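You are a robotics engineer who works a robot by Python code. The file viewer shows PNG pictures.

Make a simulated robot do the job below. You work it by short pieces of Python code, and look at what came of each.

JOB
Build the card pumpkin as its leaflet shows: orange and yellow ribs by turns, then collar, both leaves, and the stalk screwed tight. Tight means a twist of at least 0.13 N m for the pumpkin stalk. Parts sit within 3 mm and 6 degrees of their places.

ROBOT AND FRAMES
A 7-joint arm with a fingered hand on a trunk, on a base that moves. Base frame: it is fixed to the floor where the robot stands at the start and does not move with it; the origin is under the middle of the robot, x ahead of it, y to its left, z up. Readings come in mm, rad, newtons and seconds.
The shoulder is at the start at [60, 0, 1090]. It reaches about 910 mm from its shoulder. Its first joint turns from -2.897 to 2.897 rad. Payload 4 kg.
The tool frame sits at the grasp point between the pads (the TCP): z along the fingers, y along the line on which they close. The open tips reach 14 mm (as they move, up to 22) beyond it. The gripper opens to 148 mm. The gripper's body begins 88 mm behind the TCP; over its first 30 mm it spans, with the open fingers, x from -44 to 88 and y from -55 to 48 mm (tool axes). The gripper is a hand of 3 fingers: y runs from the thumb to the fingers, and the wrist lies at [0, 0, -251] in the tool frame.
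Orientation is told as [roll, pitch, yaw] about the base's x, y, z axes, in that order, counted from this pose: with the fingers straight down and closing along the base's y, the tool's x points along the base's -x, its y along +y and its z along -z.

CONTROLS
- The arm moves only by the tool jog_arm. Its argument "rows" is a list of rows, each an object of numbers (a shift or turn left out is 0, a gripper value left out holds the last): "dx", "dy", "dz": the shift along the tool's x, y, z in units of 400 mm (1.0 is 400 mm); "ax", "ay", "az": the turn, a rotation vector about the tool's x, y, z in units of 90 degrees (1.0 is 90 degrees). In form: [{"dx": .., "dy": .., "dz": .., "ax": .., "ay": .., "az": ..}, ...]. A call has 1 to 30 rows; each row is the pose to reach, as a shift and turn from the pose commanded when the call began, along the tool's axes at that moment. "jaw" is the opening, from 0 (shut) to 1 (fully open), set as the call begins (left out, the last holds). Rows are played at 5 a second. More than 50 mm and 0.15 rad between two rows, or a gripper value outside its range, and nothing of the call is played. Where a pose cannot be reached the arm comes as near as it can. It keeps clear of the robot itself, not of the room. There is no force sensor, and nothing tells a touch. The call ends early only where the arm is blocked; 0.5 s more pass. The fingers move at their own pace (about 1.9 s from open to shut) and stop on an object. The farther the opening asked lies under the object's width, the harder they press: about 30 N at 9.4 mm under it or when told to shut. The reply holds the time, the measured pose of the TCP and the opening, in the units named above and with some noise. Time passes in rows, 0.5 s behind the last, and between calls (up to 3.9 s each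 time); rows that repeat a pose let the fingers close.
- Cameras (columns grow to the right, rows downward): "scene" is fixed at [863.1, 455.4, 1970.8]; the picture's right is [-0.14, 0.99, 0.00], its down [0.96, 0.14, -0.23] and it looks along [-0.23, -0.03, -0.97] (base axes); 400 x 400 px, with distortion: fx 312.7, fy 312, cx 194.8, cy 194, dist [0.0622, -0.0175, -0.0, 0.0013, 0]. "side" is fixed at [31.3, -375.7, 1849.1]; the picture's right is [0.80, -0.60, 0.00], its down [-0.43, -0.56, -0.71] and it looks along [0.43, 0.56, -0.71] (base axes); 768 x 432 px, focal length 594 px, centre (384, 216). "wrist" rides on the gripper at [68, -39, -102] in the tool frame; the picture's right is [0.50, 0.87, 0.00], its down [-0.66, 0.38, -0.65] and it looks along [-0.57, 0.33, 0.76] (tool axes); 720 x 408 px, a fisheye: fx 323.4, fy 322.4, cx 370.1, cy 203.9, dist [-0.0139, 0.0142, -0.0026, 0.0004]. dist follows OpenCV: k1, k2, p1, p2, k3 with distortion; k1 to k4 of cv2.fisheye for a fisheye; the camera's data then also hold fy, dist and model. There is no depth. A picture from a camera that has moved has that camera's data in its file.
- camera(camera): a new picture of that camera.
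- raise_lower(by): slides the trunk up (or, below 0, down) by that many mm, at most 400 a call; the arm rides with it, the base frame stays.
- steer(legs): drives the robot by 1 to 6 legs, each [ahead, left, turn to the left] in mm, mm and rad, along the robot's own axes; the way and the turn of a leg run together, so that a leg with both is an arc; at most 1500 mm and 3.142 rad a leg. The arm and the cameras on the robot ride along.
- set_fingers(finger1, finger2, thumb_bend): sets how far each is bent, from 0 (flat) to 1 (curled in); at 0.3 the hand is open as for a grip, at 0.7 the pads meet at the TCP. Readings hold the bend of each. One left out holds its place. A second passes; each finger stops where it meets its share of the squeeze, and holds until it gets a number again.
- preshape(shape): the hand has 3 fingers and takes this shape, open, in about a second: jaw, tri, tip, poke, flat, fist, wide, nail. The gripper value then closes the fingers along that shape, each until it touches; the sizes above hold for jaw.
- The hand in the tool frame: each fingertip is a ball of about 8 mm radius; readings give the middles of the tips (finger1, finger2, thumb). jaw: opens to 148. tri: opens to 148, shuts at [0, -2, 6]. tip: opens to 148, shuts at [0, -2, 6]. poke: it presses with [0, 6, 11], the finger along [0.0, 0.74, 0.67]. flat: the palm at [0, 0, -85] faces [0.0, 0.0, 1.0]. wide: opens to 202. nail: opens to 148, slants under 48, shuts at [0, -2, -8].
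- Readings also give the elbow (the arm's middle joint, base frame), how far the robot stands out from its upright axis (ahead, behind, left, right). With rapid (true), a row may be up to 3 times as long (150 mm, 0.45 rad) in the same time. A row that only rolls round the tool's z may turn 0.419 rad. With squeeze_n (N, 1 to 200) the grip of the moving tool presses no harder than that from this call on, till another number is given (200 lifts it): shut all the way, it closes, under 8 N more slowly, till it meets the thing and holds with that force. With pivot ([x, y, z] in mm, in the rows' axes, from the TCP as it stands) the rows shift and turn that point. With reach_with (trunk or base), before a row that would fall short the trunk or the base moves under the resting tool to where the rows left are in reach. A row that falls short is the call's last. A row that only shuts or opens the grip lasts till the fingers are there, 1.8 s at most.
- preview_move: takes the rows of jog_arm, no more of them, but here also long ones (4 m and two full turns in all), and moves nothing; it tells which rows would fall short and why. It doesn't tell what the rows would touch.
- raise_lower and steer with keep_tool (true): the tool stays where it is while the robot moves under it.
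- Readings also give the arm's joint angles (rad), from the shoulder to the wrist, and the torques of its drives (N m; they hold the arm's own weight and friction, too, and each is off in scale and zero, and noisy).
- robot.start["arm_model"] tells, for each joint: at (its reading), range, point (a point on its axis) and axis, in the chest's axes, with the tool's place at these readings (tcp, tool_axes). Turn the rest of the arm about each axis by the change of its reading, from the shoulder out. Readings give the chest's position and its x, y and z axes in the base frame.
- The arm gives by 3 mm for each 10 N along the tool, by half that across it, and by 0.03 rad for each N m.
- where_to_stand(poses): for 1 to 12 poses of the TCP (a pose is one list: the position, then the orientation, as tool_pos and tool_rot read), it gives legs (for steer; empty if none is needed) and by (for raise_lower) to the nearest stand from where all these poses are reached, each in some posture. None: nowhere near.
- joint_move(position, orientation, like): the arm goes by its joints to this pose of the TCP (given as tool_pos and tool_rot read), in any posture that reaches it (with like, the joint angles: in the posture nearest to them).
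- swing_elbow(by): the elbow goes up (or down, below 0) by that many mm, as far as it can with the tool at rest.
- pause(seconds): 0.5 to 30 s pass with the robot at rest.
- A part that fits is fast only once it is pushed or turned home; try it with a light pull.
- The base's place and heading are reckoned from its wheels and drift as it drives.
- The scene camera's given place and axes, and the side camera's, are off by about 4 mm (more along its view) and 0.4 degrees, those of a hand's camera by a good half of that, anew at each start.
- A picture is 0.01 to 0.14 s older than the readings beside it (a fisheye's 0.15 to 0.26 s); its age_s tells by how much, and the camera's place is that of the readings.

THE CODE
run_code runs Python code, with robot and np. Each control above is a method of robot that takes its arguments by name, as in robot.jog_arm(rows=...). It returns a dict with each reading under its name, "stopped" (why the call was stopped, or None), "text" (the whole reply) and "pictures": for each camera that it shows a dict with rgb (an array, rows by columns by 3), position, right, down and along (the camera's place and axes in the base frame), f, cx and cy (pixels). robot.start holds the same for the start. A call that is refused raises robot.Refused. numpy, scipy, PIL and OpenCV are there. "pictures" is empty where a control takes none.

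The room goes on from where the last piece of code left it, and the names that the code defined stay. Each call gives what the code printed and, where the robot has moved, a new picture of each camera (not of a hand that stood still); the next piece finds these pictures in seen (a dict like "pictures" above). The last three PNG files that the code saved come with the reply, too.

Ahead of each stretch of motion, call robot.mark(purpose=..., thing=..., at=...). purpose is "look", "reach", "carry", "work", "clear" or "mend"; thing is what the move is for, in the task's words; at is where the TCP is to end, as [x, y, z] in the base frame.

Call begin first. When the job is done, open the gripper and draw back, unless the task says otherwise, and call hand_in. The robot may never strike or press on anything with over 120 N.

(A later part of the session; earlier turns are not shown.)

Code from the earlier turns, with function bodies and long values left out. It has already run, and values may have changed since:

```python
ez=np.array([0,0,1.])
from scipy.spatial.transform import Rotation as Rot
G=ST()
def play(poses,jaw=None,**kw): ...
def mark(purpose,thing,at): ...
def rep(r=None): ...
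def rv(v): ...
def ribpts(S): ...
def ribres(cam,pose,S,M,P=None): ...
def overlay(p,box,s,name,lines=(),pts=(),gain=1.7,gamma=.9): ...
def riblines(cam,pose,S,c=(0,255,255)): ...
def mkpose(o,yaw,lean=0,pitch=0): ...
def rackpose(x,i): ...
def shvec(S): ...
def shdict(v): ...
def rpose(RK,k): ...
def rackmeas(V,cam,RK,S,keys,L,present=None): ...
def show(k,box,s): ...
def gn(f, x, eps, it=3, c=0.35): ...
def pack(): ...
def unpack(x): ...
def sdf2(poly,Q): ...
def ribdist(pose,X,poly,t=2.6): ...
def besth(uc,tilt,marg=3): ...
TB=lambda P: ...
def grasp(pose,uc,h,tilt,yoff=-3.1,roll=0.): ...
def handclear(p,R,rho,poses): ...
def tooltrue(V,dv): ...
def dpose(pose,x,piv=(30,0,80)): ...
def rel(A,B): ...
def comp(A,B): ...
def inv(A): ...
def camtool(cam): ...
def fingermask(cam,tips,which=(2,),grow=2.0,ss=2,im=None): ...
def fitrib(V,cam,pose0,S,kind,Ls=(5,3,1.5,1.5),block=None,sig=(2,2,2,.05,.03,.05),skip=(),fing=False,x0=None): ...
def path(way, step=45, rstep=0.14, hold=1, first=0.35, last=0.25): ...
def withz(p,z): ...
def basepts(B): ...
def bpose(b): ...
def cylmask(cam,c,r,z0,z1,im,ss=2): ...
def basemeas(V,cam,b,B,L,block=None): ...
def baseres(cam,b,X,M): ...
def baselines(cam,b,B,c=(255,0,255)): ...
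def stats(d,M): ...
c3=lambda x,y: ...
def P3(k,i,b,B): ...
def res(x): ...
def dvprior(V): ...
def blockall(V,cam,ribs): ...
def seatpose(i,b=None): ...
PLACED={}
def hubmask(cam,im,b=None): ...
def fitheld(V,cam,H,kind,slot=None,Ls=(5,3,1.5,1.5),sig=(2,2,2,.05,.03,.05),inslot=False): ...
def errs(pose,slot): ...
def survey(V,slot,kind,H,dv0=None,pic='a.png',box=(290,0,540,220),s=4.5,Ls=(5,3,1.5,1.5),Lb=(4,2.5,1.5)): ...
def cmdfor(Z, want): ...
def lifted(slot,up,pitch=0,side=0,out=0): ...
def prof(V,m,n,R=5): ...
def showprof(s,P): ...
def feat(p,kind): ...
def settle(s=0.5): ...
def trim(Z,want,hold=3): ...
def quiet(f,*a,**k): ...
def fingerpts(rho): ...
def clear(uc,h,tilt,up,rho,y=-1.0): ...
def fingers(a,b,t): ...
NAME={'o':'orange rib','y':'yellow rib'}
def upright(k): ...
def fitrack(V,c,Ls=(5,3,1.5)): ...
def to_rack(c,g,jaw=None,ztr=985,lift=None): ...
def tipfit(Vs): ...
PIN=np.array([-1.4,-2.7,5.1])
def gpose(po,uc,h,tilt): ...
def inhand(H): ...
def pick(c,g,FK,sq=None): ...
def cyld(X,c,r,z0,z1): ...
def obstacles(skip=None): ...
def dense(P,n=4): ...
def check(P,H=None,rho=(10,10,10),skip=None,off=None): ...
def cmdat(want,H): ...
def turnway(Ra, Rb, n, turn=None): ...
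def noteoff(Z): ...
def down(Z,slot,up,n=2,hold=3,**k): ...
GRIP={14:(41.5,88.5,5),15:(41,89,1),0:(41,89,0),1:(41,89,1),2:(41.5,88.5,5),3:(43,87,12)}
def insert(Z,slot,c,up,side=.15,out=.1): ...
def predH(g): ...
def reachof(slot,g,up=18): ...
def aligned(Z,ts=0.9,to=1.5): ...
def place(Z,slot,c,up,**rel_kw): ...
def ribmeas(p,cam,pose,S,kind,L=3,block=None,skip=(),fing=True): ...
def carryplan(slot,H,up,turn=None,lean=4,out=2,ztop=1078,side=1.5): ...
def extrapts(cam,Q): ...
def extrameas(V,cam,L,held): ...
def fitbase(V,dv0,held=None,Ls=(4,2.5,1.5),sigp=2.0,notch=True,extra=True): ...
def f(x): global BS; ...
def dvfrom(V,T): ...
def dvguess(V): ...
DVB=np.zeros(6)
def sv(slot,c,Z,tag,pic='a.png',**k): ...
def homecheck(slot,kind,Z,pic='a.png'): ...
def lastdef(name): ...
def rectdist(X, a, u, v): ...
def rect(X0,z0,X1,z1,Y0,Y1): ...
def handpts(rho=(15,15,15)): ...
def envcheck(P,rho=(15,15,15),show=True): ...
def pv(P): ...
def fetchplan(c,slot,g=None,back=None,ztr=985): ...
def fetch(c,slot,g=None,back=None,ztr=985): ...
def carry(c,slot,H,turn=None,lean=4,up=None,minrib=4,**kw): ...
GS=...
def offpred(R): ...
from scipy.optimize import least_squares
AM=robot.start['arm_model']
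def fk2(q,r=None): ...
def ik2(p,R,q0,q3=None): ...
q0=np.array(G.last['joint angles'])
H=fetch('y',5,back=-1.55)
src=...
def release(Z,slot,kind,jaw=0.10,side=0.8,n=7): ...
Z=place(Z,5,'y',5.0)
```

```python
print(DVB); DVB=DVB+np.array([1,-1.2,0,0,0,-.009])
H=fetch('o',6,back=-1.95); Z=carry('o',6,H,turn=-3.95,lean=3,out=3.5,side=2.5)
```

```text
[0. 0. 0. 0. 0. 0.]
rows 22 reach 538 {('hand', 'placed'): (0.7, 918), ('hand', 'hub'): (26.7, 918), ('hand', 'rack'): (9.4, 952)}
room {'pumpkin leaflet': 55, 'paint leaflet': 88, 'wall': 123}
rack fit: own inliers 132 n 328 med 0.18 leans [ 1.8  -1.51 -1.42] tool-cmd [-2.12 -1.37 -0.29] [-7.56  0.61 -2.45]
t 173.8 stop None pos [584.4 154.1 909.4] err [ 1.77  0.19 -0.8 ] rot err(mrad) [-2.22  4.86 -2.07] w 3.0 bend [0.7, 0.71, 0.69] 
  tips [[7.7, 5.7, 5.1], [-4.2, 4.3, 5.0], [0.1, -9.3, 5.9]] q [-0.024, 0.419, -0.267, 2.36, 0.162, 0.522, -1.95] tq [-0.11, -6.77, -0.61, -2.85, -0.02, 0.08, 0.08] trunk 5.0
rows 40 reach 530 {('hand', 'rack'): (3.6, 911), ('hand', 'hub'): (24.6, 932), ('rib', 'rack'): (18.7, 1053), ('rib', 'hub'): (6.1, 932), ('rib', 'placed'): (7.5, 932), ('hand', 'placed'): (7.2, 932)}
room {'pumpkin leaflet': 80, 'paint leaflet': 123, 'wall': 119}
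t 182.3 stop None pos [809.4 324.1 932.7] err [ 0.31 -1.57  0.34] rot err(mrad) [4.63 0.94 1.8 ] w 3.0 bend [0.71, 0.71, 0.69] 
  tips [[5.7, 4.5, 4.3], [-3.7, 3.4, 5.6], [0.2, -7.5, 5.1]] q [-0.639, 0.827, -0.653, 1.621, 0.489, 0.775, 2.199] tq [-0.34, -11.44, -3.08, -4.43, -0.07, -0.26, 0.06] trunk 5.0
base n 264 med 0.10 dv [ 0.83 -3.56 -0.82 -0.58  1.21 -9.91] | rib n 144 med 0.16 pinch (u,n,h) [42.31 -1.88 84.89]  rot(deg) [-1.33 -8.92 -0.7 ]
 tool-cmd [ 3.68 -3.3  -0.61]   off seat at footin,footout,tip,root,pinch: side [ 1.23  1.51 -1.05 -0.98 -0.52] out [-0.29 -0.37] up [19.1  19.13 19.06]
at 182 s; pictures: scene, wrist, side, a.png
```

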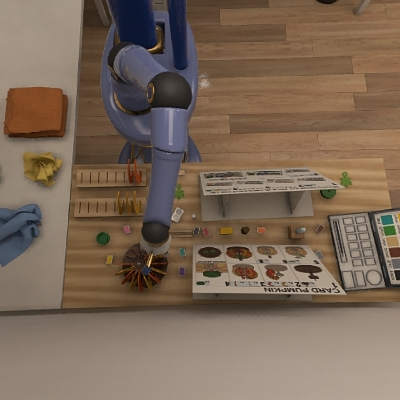

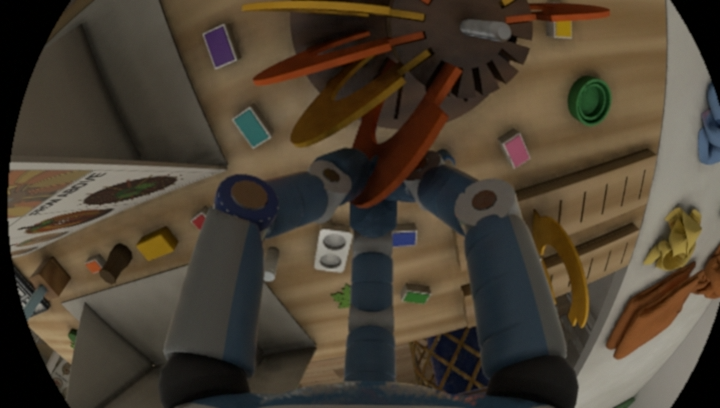

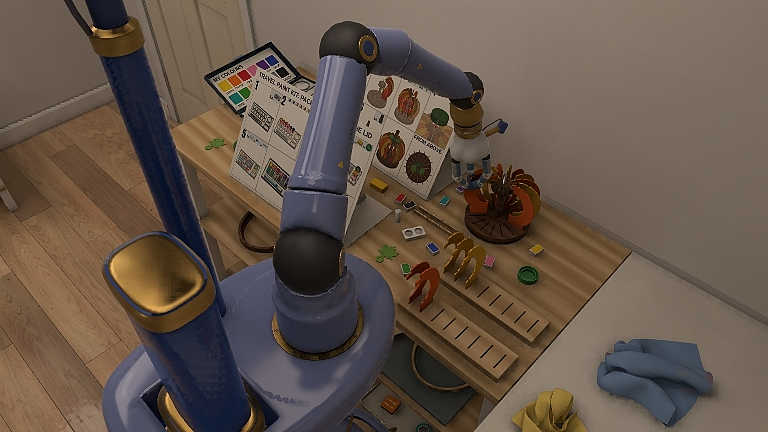

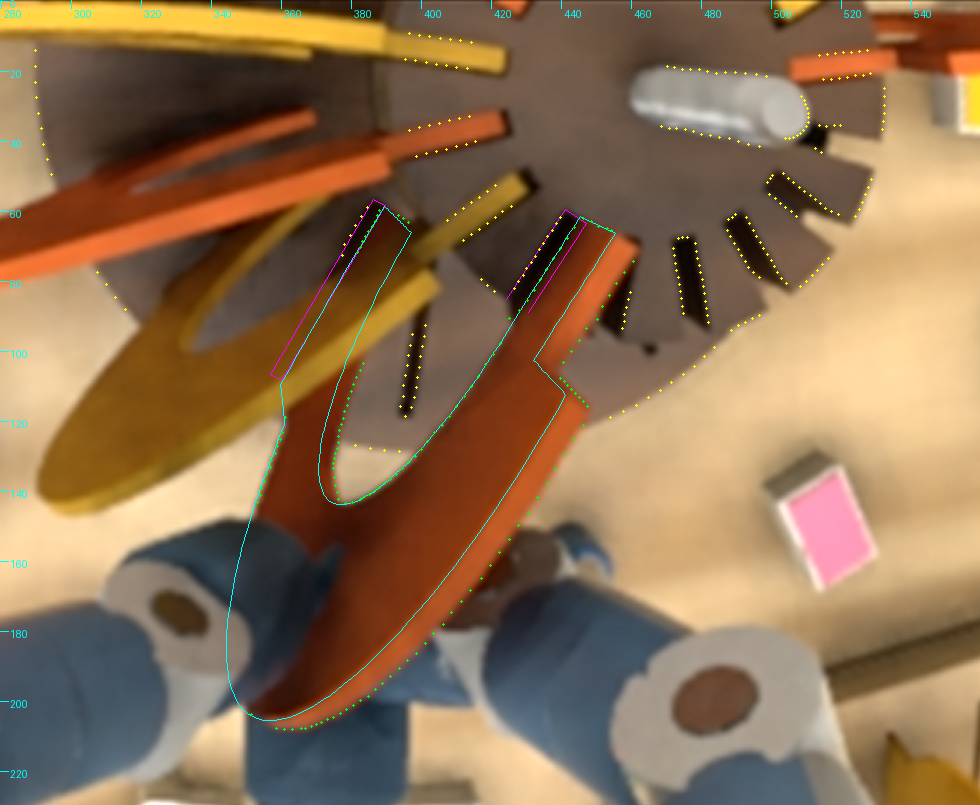

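```python
Z=place(Z,6,'o',5.0); print(PLACED)
```

```text
move [-0.8  -0.27 -5.23] [ 15.79 -13.01  -6.92]
base n 277 med 0.09 dv [ 1.2  -3.51 -1.05  1.02 -0.04 -8.31] | rib n 143 med 0.16 pinch (u,n,h) [42.26 -1.95 85.05]  rot(deg) [-1.32 -8.98 -0.73]
 tool-cmd [ 3.   -3.    0.85]   off seat at footin,footout,tip,root,pinch: side [0.94 0.91 0.39 0.38 0.39] out [0.68 0.88] up [15.28 15.21 15.3 ]
t 184.8 stop None pos [808.5 325.  917. ] err [-0.54 -0.11  0.06] rot err(mrad) [2.02 4.06 0.44] w 3.0 bend [0.71, 0.71, 0.69] 
  tips [[5.7, 4.5, 4.3], [-4.1, 3.8, 5.2], [0.2, -7.5, 5.1]] q [-0.621, 0.841, -0.628, 1.641, 0.52, 0.726, 2.183] tq [-0.28, -11.65, -3.09, -4.72, 0.12, -0.34, 0.02] trunk 5.0
base n 263 med 0.10 dv [  0.9   -4.38   0.3   -0.05   1.06 -11.11] | rib n 109 med 0.12 pinch (u,n,h) [42.31 -1.98 84.89]  rot(deg) [-1.84 -8.9  -0.11]
 tool-cmd [ 3.55 -2.66  0.27]   off seat at footin,footout,tip,root,pinch: side [ 0.84  0.27  0.29  0.14 -0.41] out [ 0.17 -0.17] up [4.49 4.61 4.44]
IN
release shift 3.2
t 186.5 stop None pos [805.8 323.7 916.3] err [-1.3   1.15 -0.64] rot err(mrad) [2.02 4.06 0.44] w 15.0 bend [0.66, 0.67, 0.66] 
  tips [[13.4, 7.6, 5.9], [-11.8, 7.6, 5.3], [0.1, -15.3, 5.9]] q [-0.62, 0.834, -0.627, 1.656, 0.522, 0.716, 2.176] tq [-0.11, -11.17, -3.12, -4.27, 0.01, -0.21, 0.04] trunk 5.0
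base n 278 med 0.09 dv [ 0.71 -2.67 -0.66  0.14  0.96 -9.25] | rib n 105 med 0.13 pinch (u,n,h) [41.51  0.3  90.81]  rot(deg) [-1.39 -8.96 -0.94]
 tool-cmd [ 2.96 -2.13 -0.02]   off seat at footin,footout,tip,root,pinch: side [0.34 0.44 0.29 0.32 0.43] out [1.77 1.41] up [-1.75 -1.62 -1.8 ]
finger clearance: neighbours [24.52 33.16  2.81] own [2.04 0.89 2.59]
HOME
{12: 'o', 13: 'y', 14: 'o', 15: 'y', 0: 'o', 1: 'y', 2: 'o', 3: 'y', 4: 'o', 5: 'y', 6: 'o'}
at 187 s; pictures: scene, wrist, side, a.png
```

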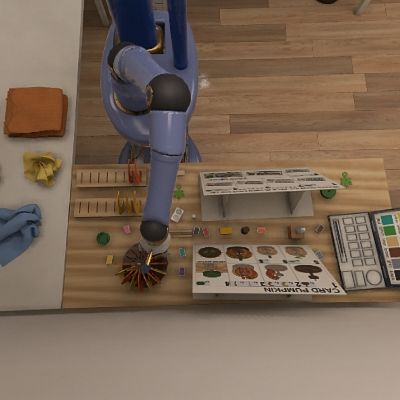

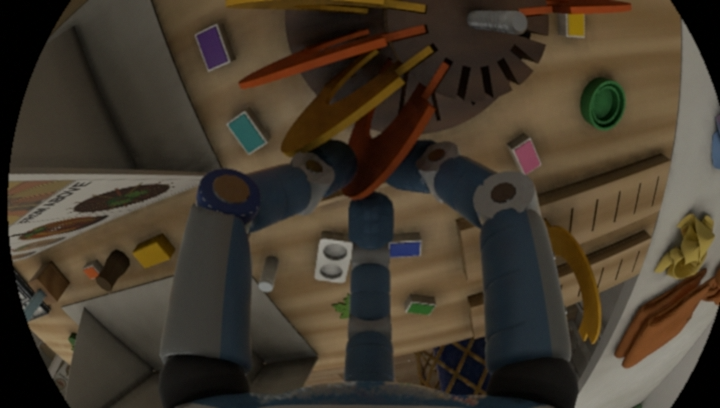

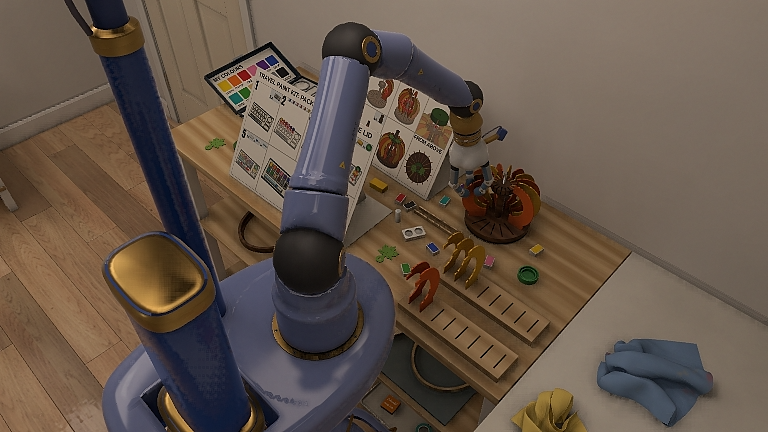

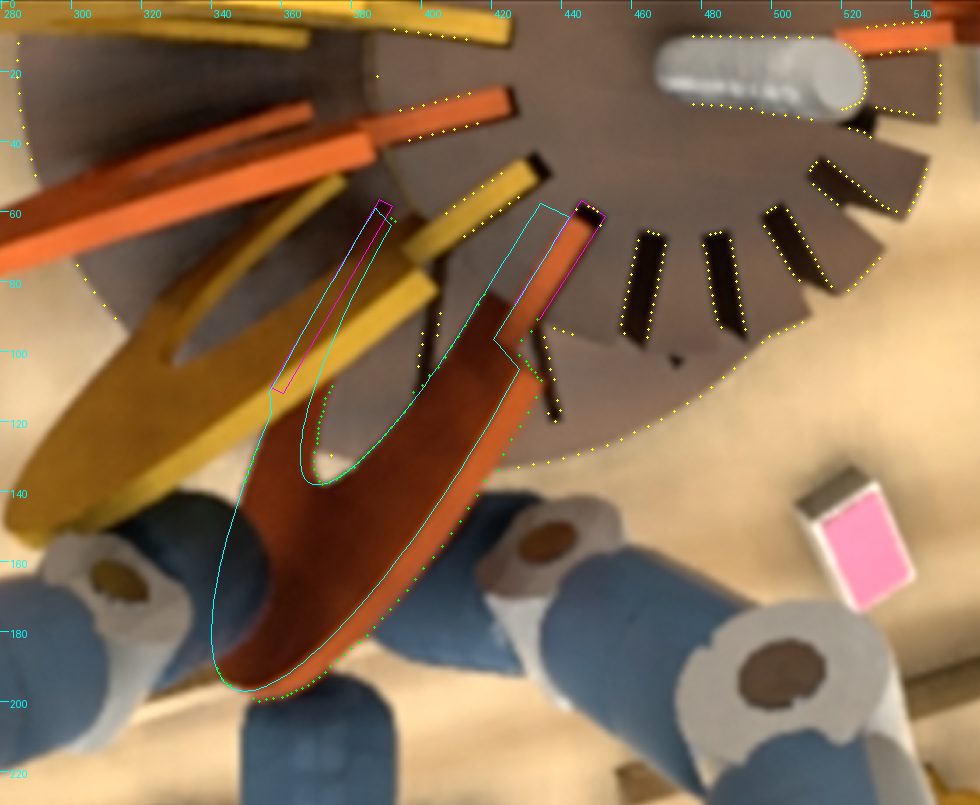

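```python
H=fetch('y',7,back=3.95); Z=carry('y',7,H,turn=-3.55,lean=3,out=3.5,side=2.)
```

```text
rows 36 reach 503 {('hand', 'placed'): (1.6, 917), ('hand', 'hub'): (17.6, 917), ('hand', 'rack'): (12.2, 952)}
room {'pumpkin leaflet': 81, 'paint leaflet': 121, 'wall': 123}
rack fit: own inliers 157 n 325 med 0.15 leans [ 3.2   1.87 -1.37] tool-cmd [-3.91 -3.23  1.21] [-4.14 -0.49  0.14]
t 196.6 stop None pos [698.  175.6 907.5] err [-0.9  -0.56 -0.24] rot err(mrad) [-1.99 -1.6  -3.65] w 2.7 bend [0.71, 0.71, 0.69] 
  tips [[3.5, 4.6, 5.2], [-6.2, 3.8, 4.9], [-0.4, -8.8, 5.3]] q [0.295, 0.66, 0.195, 1.873, -0.197, 0.838, -1.555] tq [-0.16, -9.85, 0.66, -3.92, 0.06, 0.17, 0.1] trunk 5.0
rows 37 reach 491 {('hand', 'rack'): (6.9, 909), ('hand', 'hub'): (26.5, 931), ('rib', 'rack'): (22.1, 1055), ('rib', 'hub'): (6.0, 931), ('rib', 'placed'): (7.4, 931), ('hand', 'placed'): (7.8, 931)}
room {'pumpkin leaflet': 110, 'paint leaflet': 122, 'wall': 144}
t 204.6 stop None pos [794.7 297.7 930.3] err [-0.97 -1.89 -0.82] rot err(mrad) [ 2.08 -1.99 -0.24] w 3.0 bend [0.71, 0.71, 0.69] 
  tips [[3.5, 4.6, 5.2], [-5.4, 3.9, 4.2], [0.3, -8.0, 5.4]] q [-0.401, 0.648, -0.328, 1.831, 0.152, 0.497, 2.002] tq [-0.08, -10.74, -1.43, -4.55, 0.0, -0.3, 0.05] trunk 5.0
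base n 274 med 0.08 dv [ 0.57 -1.36 -0.48 -0.05  0.88 -9.81] | rib n 148 med 0.18 pinch (u,n,h) [43.13 -1.56 84.1 ]  rot(deg) [ -0.18 -12.01   0.9 ]
 tool-cmd [ 2.89 -2.   -0.06]   off seat at footin,footout,tip,root,pinch: side [ 0.39 -0.44  0.58  0.36 -0.5 ] out [-1.36  0.83] up [20.03 19.22 20.29]
at 205 s; pictures: scene, wrist, side, a.png
```

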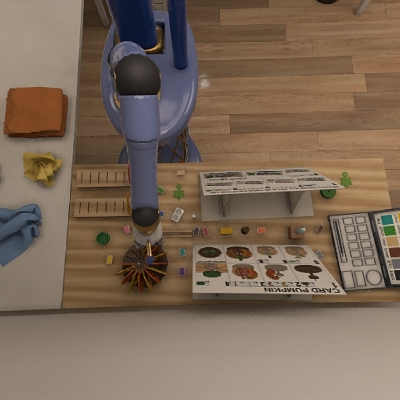

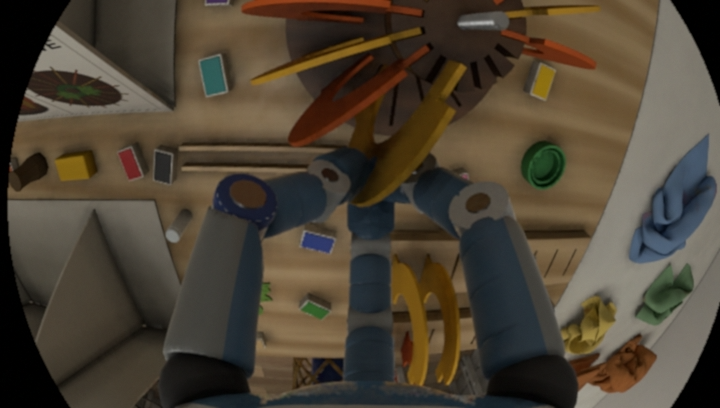

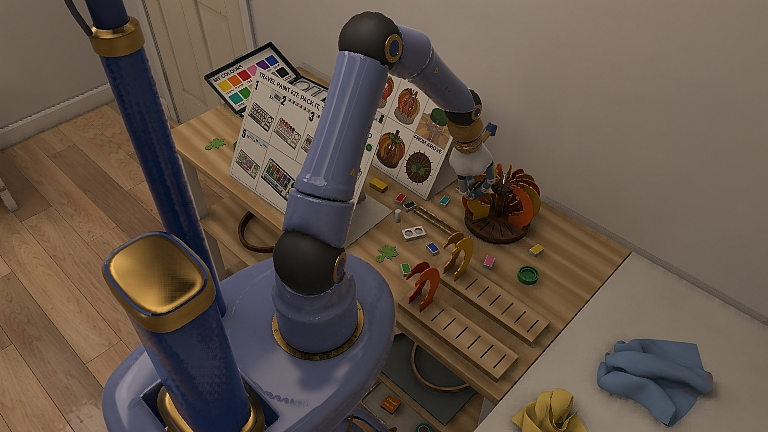

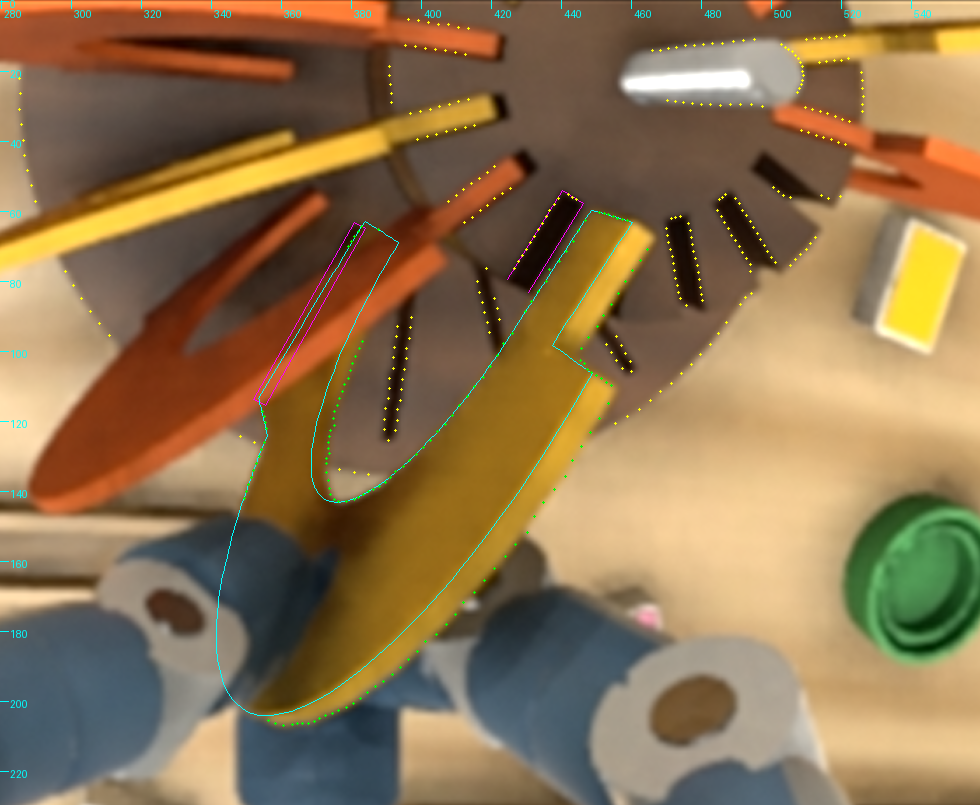

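```python
Z=place(Z,7,'y',5.0); print(PLACED)
```

```text
move [ 0.37 -0.93 -5.17] [ 5.86 19.58 20.61]
base n 259 med 0.09 dv [ 1.77 -3.48 -1.01  0.2   0.34 -8.94] | rib n 148 med 0.13 pinch (u,n,h) [43.14 -1.47 83.98]  rot(deg) [ -0.23 -11.96   0.97]
 tool-cmd [ 2.74 -0.62  0.41]   off seat at footin,footout,tip,root,pinch: side [-0.94 -0.82 -1.36 -1.32 -1.17] out [1.04 0.6 ] up [14.38 14.55 14.32]
move [ 0.17 -1.39 -0.67] [ 2.36 -4.89 -3.06]
base n 269 med 0.09 dv [ 0.38 -3.32 -1.04 -0.23  0.84 -9.68] | rib n 147 med 0.13 pinch (u,n,h) [43.13 -1.47 83.99]  rot(deg) [ -0.24 -12.03   0.97]
 tool-cmd [ 3.38 -1.55 -0.21]   off seat at footin,footout,tip,root,pinch: side [0.68 0.76 0.77 0.79 0.87] out [-1.11 -0.72] up [13.43 13.28 13.48]
t 207.9 stop None pos [794.  298.  917.4] err [-1.58 -0.2   0.38] rot err(mrad) [-0.94 -0.12  1.33] w 3.0 bend [0.71, 0.71, 0.69] 
  tips [[3.5, 4.6, 5.2], [-5.4, 3.9, 4.2], [0.3, -8.0, 5.4]] q [-0.37, 0.679, -0.3, 1.817, 0.166, 0.496, 1.965] tq [-0.06, -10.78, -1.32, -4.47, -0.01, -0.29, 0.04] trunk 5.0
base n 253 med 0.08 dv [ 1.45 -2.84 -0.29 -1.03  0.53 -9.12] | rib n 120 med 0.10 pinch (u,n,h) [43.24 -1.4  83.78]  rot(deg) [ -0.24 -11.86   0.93]
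 tool-cmd [ 2.48 -1.28  0.03]   off seat at footin,footout,tip,root,pinch: side [0.31 0.19 0.19 0.16 0.04] out [1.04 0.92] up [5.4  5.45 5.39]
IN
release shift 2.2
t 210.3 stop None pos [794.6 294.6 916.7] err [-0.43 -1.51 -0.32] rot err(mrad) [-0.94 -0.12  1.33] w 15.0 bend [0.66, 0.67, 0.66] 
  tips [[12.8, 6.9, 5.9], [-13.0, 8.0, 5.0], [0.2, -15.5, 6.2]] q [-0.363, 0.679, -0.298, 1.815, 0.168, 0.496, 1.96] tq [-0.15, -10.75, -1.51, -4.66, 0.01, -0.3, 0.05] trunk 5.0
base n 250 med 0.09 dv [ 1.47 -3.49 -1.07 -0.31  0.42 -9.21] | rib n 105 med 0.14 pinch (u,n,h) [42.43  0.5  90.65]  rot(deg) [ -0.2  -11.8    0.96]
 tool-cmd [ 3.76 -1.21  0.06]   off seat at footin,footout,tip,root,pinch: side [ 0.2   0.06  0.1   0.06 -0.08] out [0.52 0.53] up [-1.38 -1.39 -1.38]
finger clearance: neighbours [23.71 34.03  2.85] own [1.37 2.17 2.59]
HOME
{12: 'o', 13: 'y', 14: 'o', 15: 'y', 0: 'o', 1: 'y', 2: 'o', 3: 'y', 4: 'o', 5: 'y', 6: 'o', 7: 'y'}
at 210 s; pictures: scene, wrist, side, a.png
```

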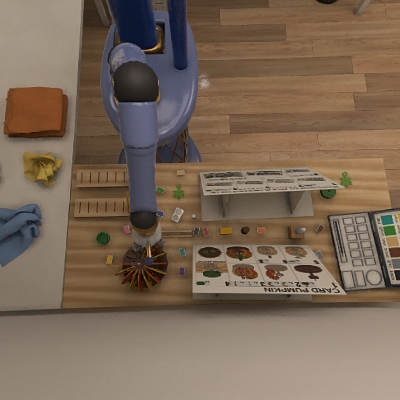

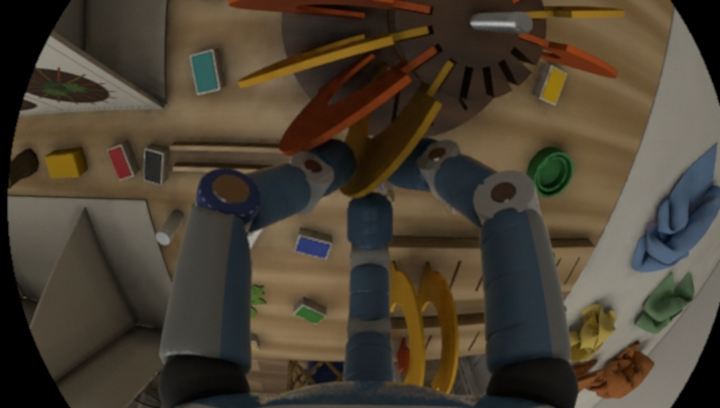

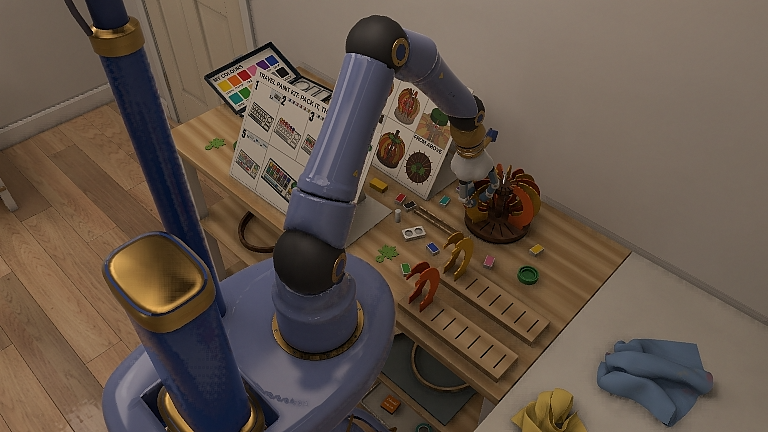

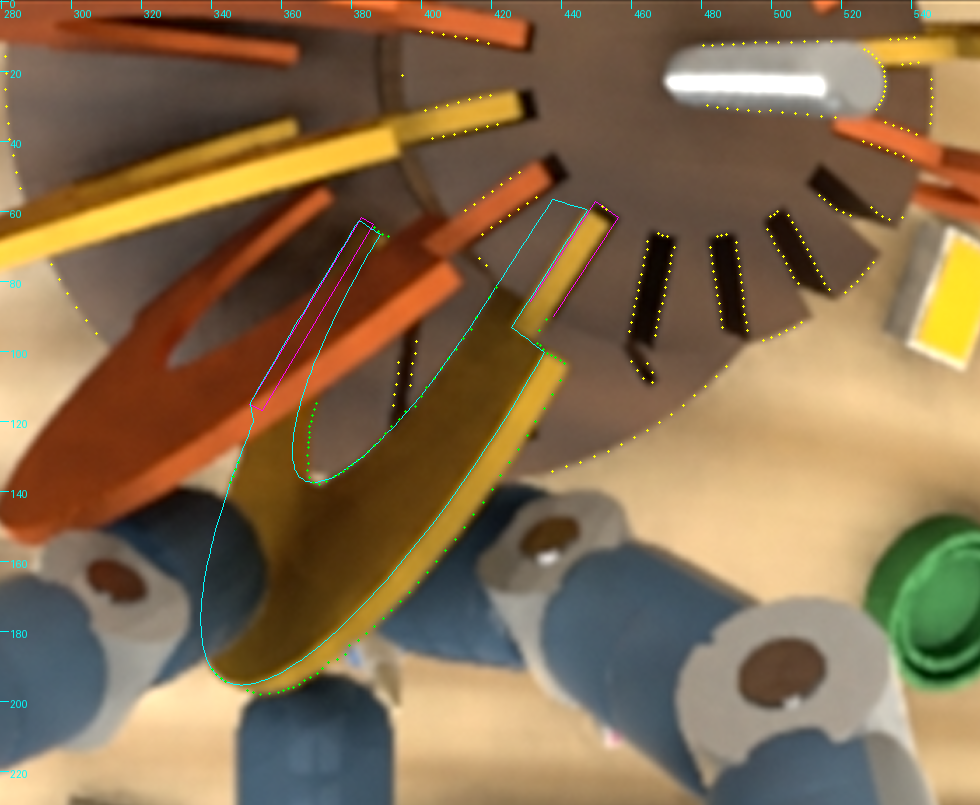

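```python
H=fetch('o',8,back=3.55); Z=carry('o',8,H,turn=-3.16,lean=3,out=3.5,side=2.)
```

```text
rows 33 reach 467 {('hand', 'placed'): (1.6, 918), ('hand', 'hub'): (19.8, 918), ('hand', 'rack'): (13.1, 952)}
room {'pumpkin leaflet': 110, 'paint leaflet': 117, 'wall': 145}
rack fit: own inliers 155 n 242 med 0.22 leans [ 3.18 -1.22] tool-cmd [-2.28 -1.2   1.5 ] [-1.23 -3.43 -4.49]
t 219.7 stop None pos [578.6 188.1 908. ] err [-0.49  0.3   0.56] rot err(mrad) [-0.14  2.01  0.21] w 3.6 bend [0.69, 0.68, 0.68] 
  tips [[7.6, 4.8, 7.1], [-9.3, 5.8, 5.9], [-0.2, -11.6, 5.5]] q [0.534, 0.522, 0.496, 2.269, -0.394, 0.717, -1.306] tq [-0.44, -7.37, 1.26, -2.71, 0.05, 0.18, 0.05] trunk 5.0
rows 35 reach 467 {('hand', 'rack'): (2.3, 909), ('hand', 'hub'): (27.3, 931), ('rib', 'rack'): (20.6, 1039), ('rib', 'hub'): (5.8, 931), ('rib', 'placed'): (7.1, 931), ('hand', 'placed'): (8.0, 931)}
room {'pumpkin leaflet': 133, 'paint leaflet': 154, 'wall': 166}
t 227.3 stop None pos [793.6 270.2 929.5] err [-1.19  0.23 -1.24] rot err(mrad) [-1.72  1.98  1.29] w 1.6 bend [0.71, 0.71, 0.69] 
  tips [[4.7, 4.9, 5.4], [-5.0, 4.7, 3.7], [-0.1, -7.4, 5.0]] q [-0.003, 0.581, 0.051, 1.934, -0.134, 0.356, 1.737] tq [-0.36, -10.17, 0.09, -4.36, 0.0, -0.42, 0.05] trunk 5.0
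base n 235 med 0.09 dv [ 1.75 -3.05 -0.32 -0.57  0.4  -8.42] | rib n 135 med 0.13 pinch (u,n,h) [42.55 -1.84 85.  ]  rot(deg) [ -0.31 -15.86   0.29]
 tool-cmd [ 2.06  0.96 -1.48]   off seat at footin,footout,tip,root,pinch: side [-1.31 -1.48 -2.15 -2.2  -2.31] out [1.14 0.78] up [16.3  16.43 16.25]
at 227 s; pictures: scene, wrist, side, a.png
```

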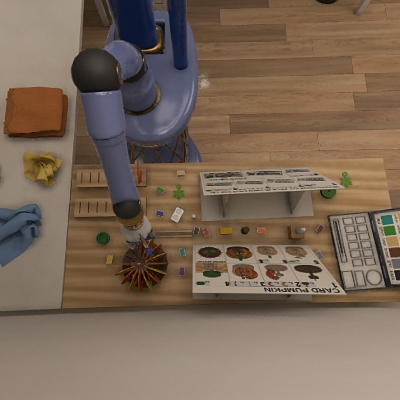

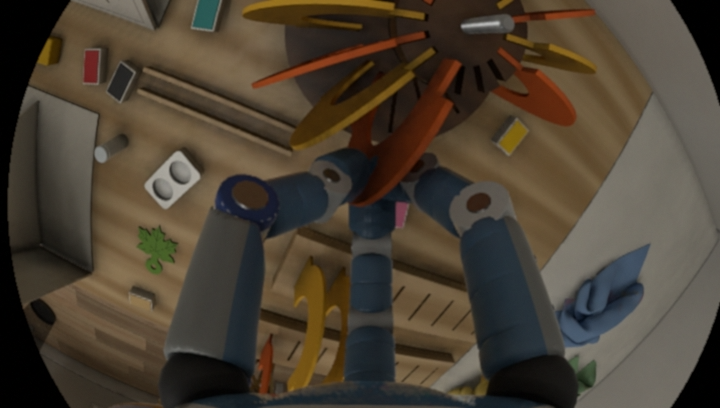

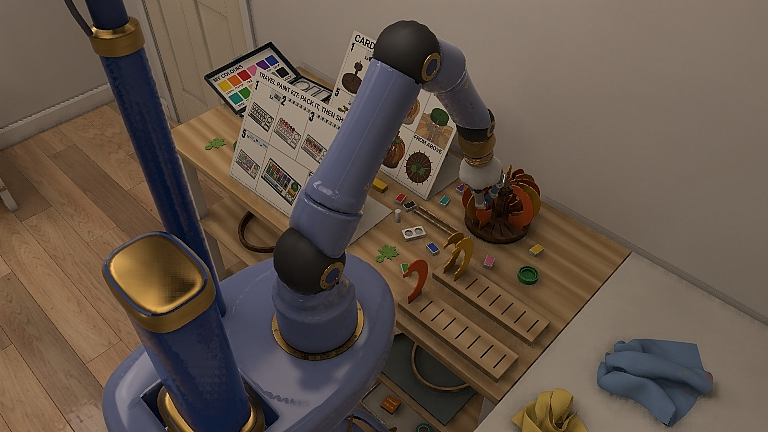

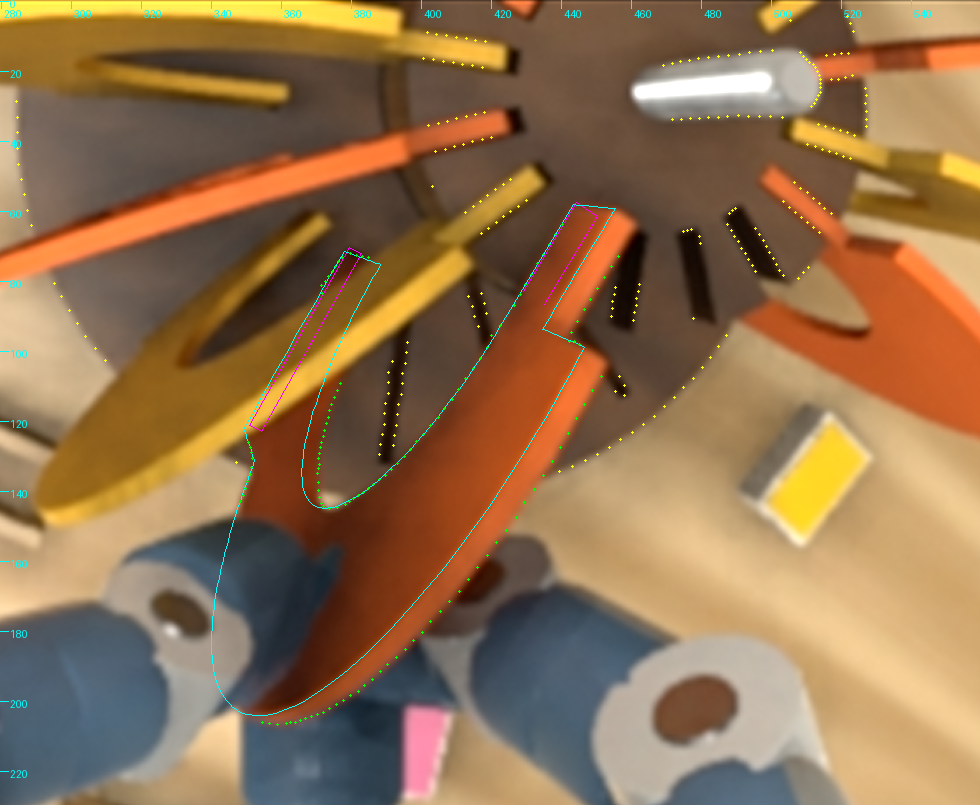

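```python
Z=place(Z,8,'o',5.0); print(PLACED)
```

```text
move [ 1.03 -2.41 -2.55] [ 8.79 -2.13  4.41]
base n 246 med 0.10 dv [ 0.01 -1.68 -0.73 -0.69 -0.68 -7.77] | rib n 134 med 0.12 pinch (u,n,h) [42.54 -1.79 84.94]  rot(deg) [ -0.35 -15.85   0.31]
 tool-cmd [ 2.67  1.05 -1.21]   off seat at footin,footout,tip,root,pinch: side [0.36 0.2  0.33 0.28 0.12] out [-0.07 -0.52] up [14.03 14.2  13.97]
t 229.7 stop None pos [795.2 266.7 918.6] err [-0.03 -0.72 -0.36] rot err(mrad) [-2.94  0.36  4.07] w 1.6 bend [0.71, 0.71, 0.69] 
  tips [[4.7, 4.9, 5.4], [-5.0, 4.7, 3.7], [-0.1, -7.4, 5.0]] q [0.023, 0.604, 0.063, 1.941, -0.129, 0.318, 1.709] tq [-0.04, -10.01, 0.08, -4.39, 0.01, -0.39, 0.06] trunk 5.0
base n 236 med 0.08 dv [ 1.52 -2.19 -0.08 -0.18  0.59 -9.76] | rib n 120 med 0.13 pinch (u,n,h) [42.58 -1.69 84.84]  rot(deg) [  0.09 -15.82  -0.25]
 tool-cmd [2.58 0.04 0.49]   off seat at footin,footout,tip,root,pinch: side [-0.15  0.45  0.27  0.44  1.02] out [-0.4   0.31] up [7.08 6.81 7.16]
IN
release shift 1.4
t 232.1 stop None pos [794.3 265.1 919.5] err [-1.13 -0.9   0.54] rot err(mrad) [-2.94  0.36  4.07] w 16.3 bend [0.66, 0.66, 0.66] 
  tips [[12.4, 6.9, 4.0], [-13.6, 8.0, 5.4], [0.0, -15.2, 6.8]] q [0.024, 0.602, 0.065, 1.941, -0.129, 0.319, 1.707] tq [-0.21, -9.94, 0.05, -4.5, -0.01, -0.36, 0.08] trunk 5.0
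base n 230 med 0.10 dv [ 0.81 -2.09 -0.58 -1.06 -0.01 -9.72] | rib n 105 med 0.15 pinch (u,n,h) [43.07  0.29 93.39]  rot(deg) [ -0.36 -16.11   0.54]
 tool-cmd [2.86 0.57 0.81]   off seat at footin,footout,tip,root,pinch: side [0.02 0.01 0.03 0.03 0.01] out [-0.62 -0.56] up [-1.42 -1.44 -1.41]
finger clearance: neighbours [23.55 34.02  3.91] own [1.08 2.32 2.51]
HOME
{12: 'o', 13: 'y', 14: 'o', 15: 'y', 0: 'o', 1: 'y', 2: 'o', 3: 'y', 4: 'o', 5: 'y', 6: 'o', 7: 'y', 8: 'o'}
at 232 s; pictures: scene, wrist, side, a.png
```

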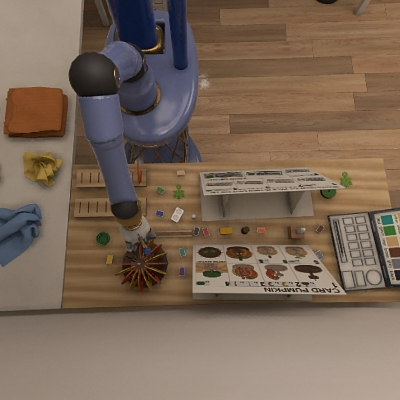

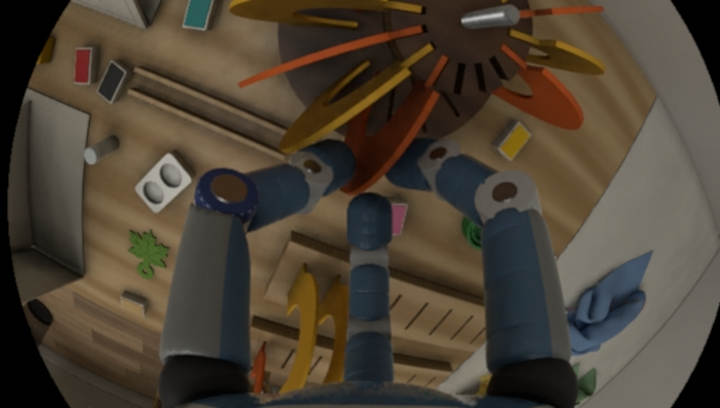

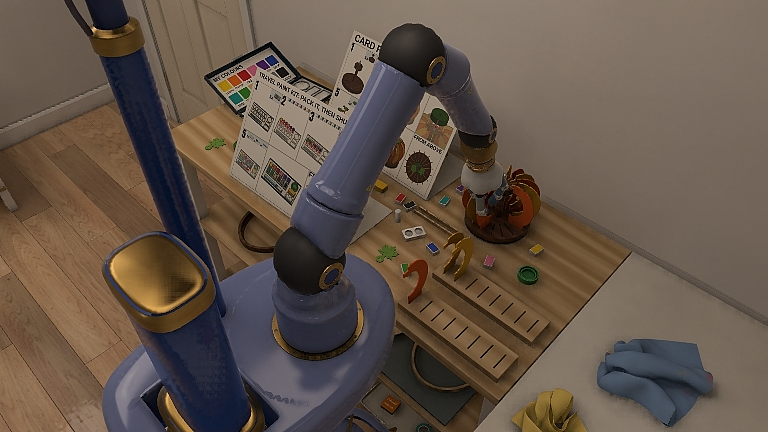

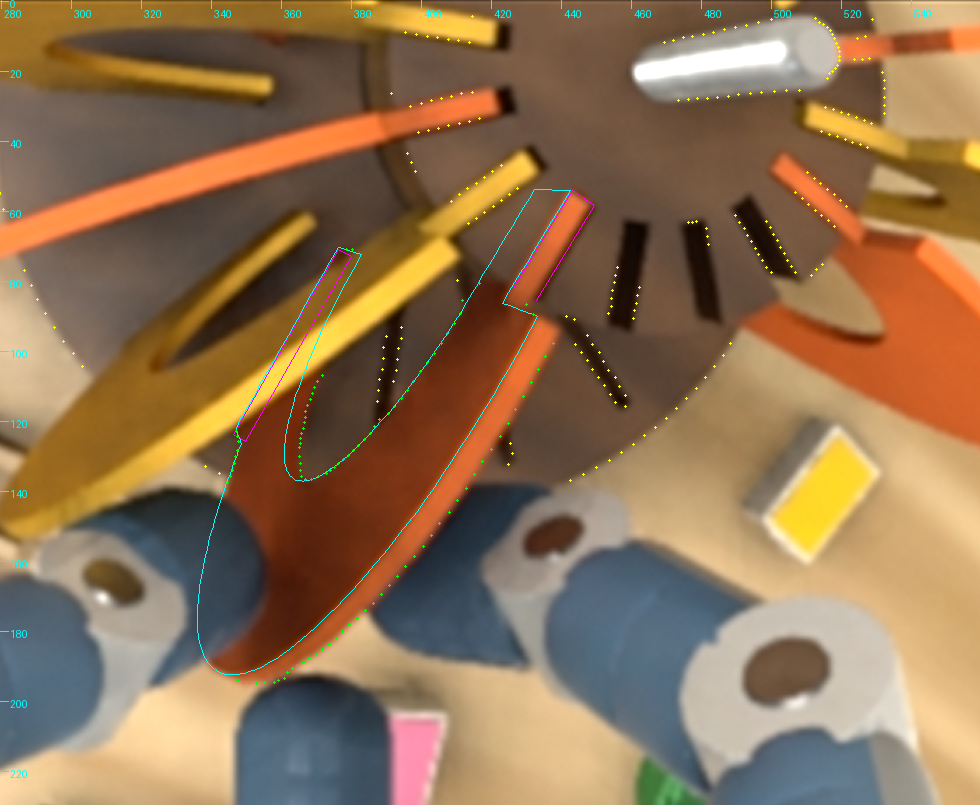

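```python
H=fetch('y',9,back=3.16); Z=carry('y',9,H,turn=-2.77,lean=3,out=3.5,side=2.)
```

```text
rows 30 reach 479 {('hand', 'rack'): (10.6, 952), ('hand', 'placed'): (1.7, 936), ('hand', 'hub'): (22.4, 919)}
room {'pumpkin leaflet': 134, 'paint leaflet': 150, 'wall': 170}
rack fit: own inliers 146 n 232 med 0.16 leans [ 2.91 -1.36] tool-cmd [-3.05 -3.54  0.84] [-5.55  1.55  4.31]
t 240.6 stop None pos [693.2 207.2 910.4] err [-0.05 -0.43  2.27] rot err(mrad) [ 0.65  5.76 -1.87] w 3.8 bend [0.7, 0.7, 0.68] 
  tips [[5.8, 4.6, 5.4], [-7.4, 3.7, 5.4], [0.2, -10.5, 5.8]] q [0.747, 0.925, 0.932, 1.834, -0.77, 1.122, -1.025] tq [0.05, -9.62, 3.93, -2.93, 0.2, 0.17, 0.07] trunk 5.0
rows 32 reach 500 {('hand', 'rack'): (0.8, 909), ('hand', 'hub'): (27.3, 931), ('rib', 'rack'): (18.8, 1040), ('rib', 'hub'): (6.0, 931), ('hand', 'placed'): (8.0, 931), ('rib', 'placed'): (7.3, 931)}
room {'pumpkin leaflet': 155, 'paint leaflet': 190, 'wall': 177}
t 247.5 stop None pos [806.  238.9 931.7] err [ 0.54 -2.23  0.25] rot err(mrad) [-1.96 -1.   -0.12] w 4.2 bend [0.71, 0.71, 0.69] 
  tips [[3.7, 3.6, 4.0], [-5.6, 3.6, 3.9], [0.2, -8.1, 5.1]] q [0.408, 0.639, 0.403, 1.887, -0.276, 0.417, 1.319] tq [0.04, -10.14, 1.69, -4.49, 0.11, -0.34, 0.04] trunk 5.0
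base n 224 med 0.14 dv [ 1.46 -1.34 -0.62 -0.82  0.29 -7.49] | rib n 135 med 0.12 pinch (u,n,h) [43.23 -1.68 86.44]  rot(deg) [  0.13 -14.47   1.3 ]
 tool-cmd [ 2.29 -0.52  0.72]   off seat at footin,footout,tip,root,pinch: side [1.86 0.91 2.55 2.3  1.27] out [-2.77  0.08] up [19.07 18.01 19.4 ]
at 248 s; pictures: scene, wrist, side, a.png
```

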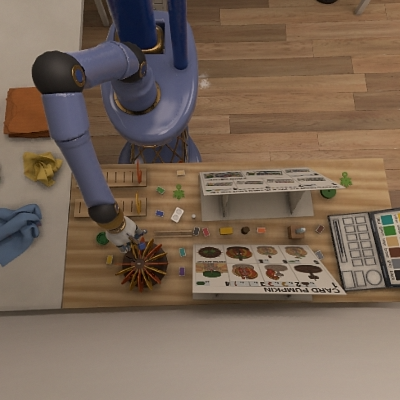

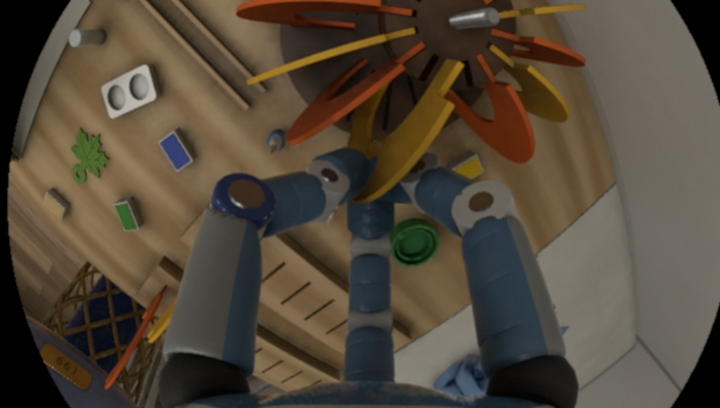

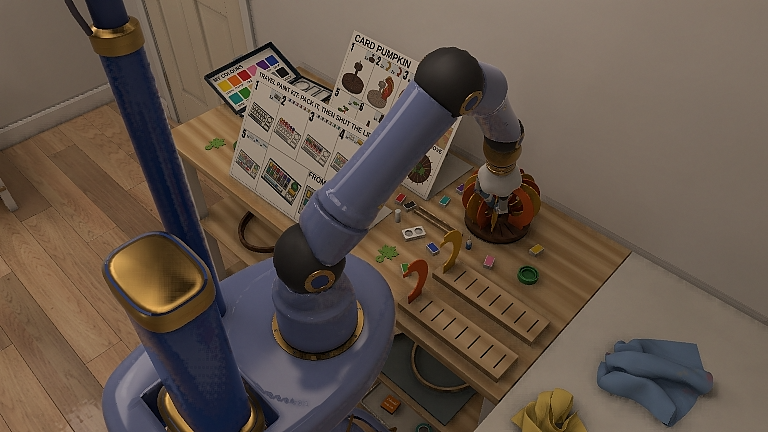

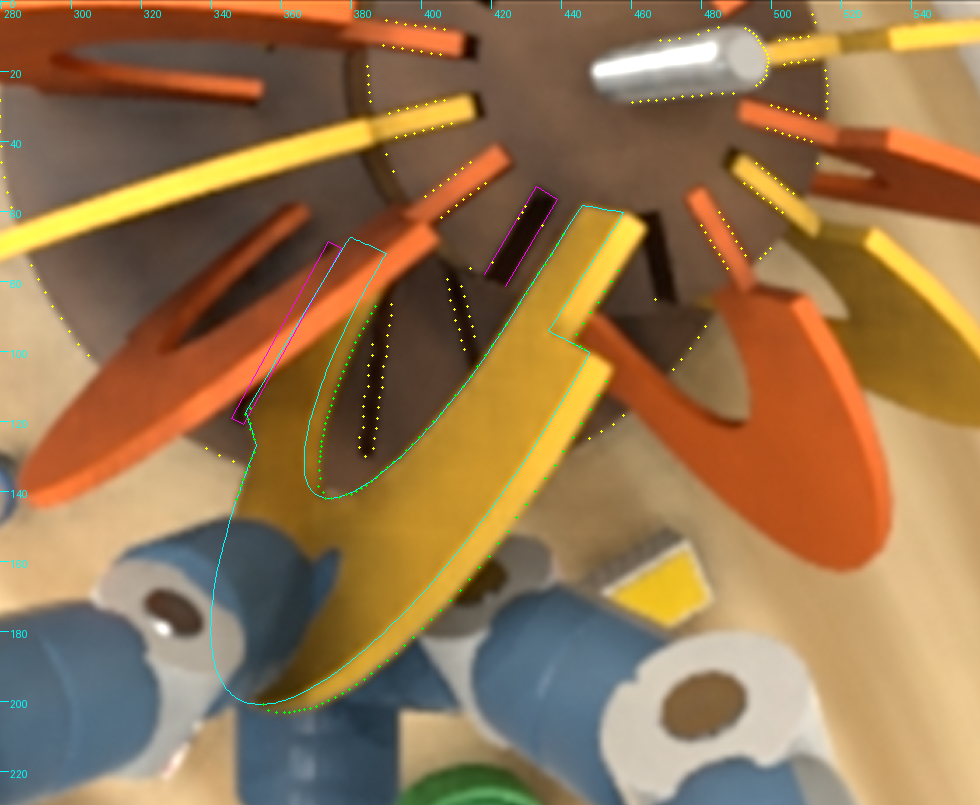

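```python
Z=place(Z,9,'y',5.0); print(PLACED)
```

```text
move [-0.65  0.78 -3.95] [-16.58  21.    23.72]
base n 215 med 0.12 dv [ 1.71 -1.13  0.02 -0.46  0.14 -7.37] | rib n 138 med 0.14 pinch (u,n,h) [43.27 -1.52 86.17]  rot(deg) [  0.03 -14.39   1.46]
 tool-cmd [1.94 0.48 0.93]   off seat at footin,footout,tip,root,pinch: side [-1.43 -1.44 -0.99 -0.99 -1.04] out [-0.14 -0.08] up [14.45 14.42 14.45]
move [ 0.43 -1.11 -0.52] [-3.78 -1.58  0.25]
base n 213 med 0.12 dv [ 1.16 -3.33  0.08 -0.76 -0.35 -9.1 ] | rib n 136 med 0.13 pinch (u,n,h) [43.27 -1.68 86.37]  rot(deg) [  0.11 -14.44   1.28]
 tool-cmd [1.95 0.46 0.09]   off seat at footin,footout,tip,root,pinch: side [-0.36 -0.26  0.23  0.25  0.31] out [0.18 0.1 ] up [12.83 12.86 12.82]
t 250.8 stop None pos [805.5 241.  919.5] err [0.36 0.03 0.38] rot err(mrad) [0.34 5.48 4.31] w 4.2 bend [0.71, 0.71, 0.69] 
  tips [[3.7, 3.6, 4.0], [-5.6, 3.6, 3.9], [0.2, -8.1, 5.1]] q [0.377, 0.674, 0.38, 1.861, -0.297, 0.435, 1.316] tq [-0.25, -10.39, 1.58, -4.32, 0.12, -0.29, 0.04] trunk 5.0
base n 204 med 0.11 dv [ 0.85 -1.56 -0.99 -0.52 -0.29 -7.83] | rib n 111 med 0.13 pinch (u,n,h) [43.3  -1.6  86.18]  rot(deg) [  0.12 -14.31   1.7 ]
 tool-cmd [2.54 1.07 0.03]   off seat at footin,footout,tip,root,pinch: side [ 0.21 -0.02  0.16  0.1  -0.13] out [-0.55 -0.73] up [5.05 5.11 5.03]
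IN
release shift 2.5
t 253.2 stop None pos [806.1 239.1 917.8] err [-0.32  0.33 -1.32] rot err(mrad) [0.34 5.48 4.31] w 14.4 bend [0.66, 0.66, 0.66] 
  tips [[13.5, 7.2, 6.0], [-13.1, 7.7, 5.0], [0.1, -14.4, 5.8]] q [0.38, 0.677, 0.38, 1.855, -0.297, 0.436, 1.312] tq [-0.21, -10.49, 1.59, -4.44, 0.11, -0.36, 0.07] trunk 5.0
base n 190 med 0.11 dv [ 1.15 -2.39 -0.23  0.05  0.42 -7.3 ] | rib n 97 med 0.10 pinch (u,n,h) [42.73 -0.09 92.08]  rot(deg) [  0.18 -14.23   1.51]
 tool-cmd [ 2.32  1.91 -0.18]   off seat at footin,footout,tip,root,pinch: side [0.38 0.32 0.13 0.11 0.08] out [-0.48 -0.39] up [-0.96 -0.99 -0.95]
finger clearance: neighbours [23.01 33.38  3.68] own [1.01 1.71 2.09]
HOME
{12: 'o', 13: 'y', 14: 'o', 15: 'y', 0: 'o', 1: 'y', 2: 'o', 3: 'y', 4: 'o', 5: 'y', 6: 'o', 7: 'y', 8: 'o', 9: 'y'}
at 253 s; pictures: scene, wrist, side, a.png
```

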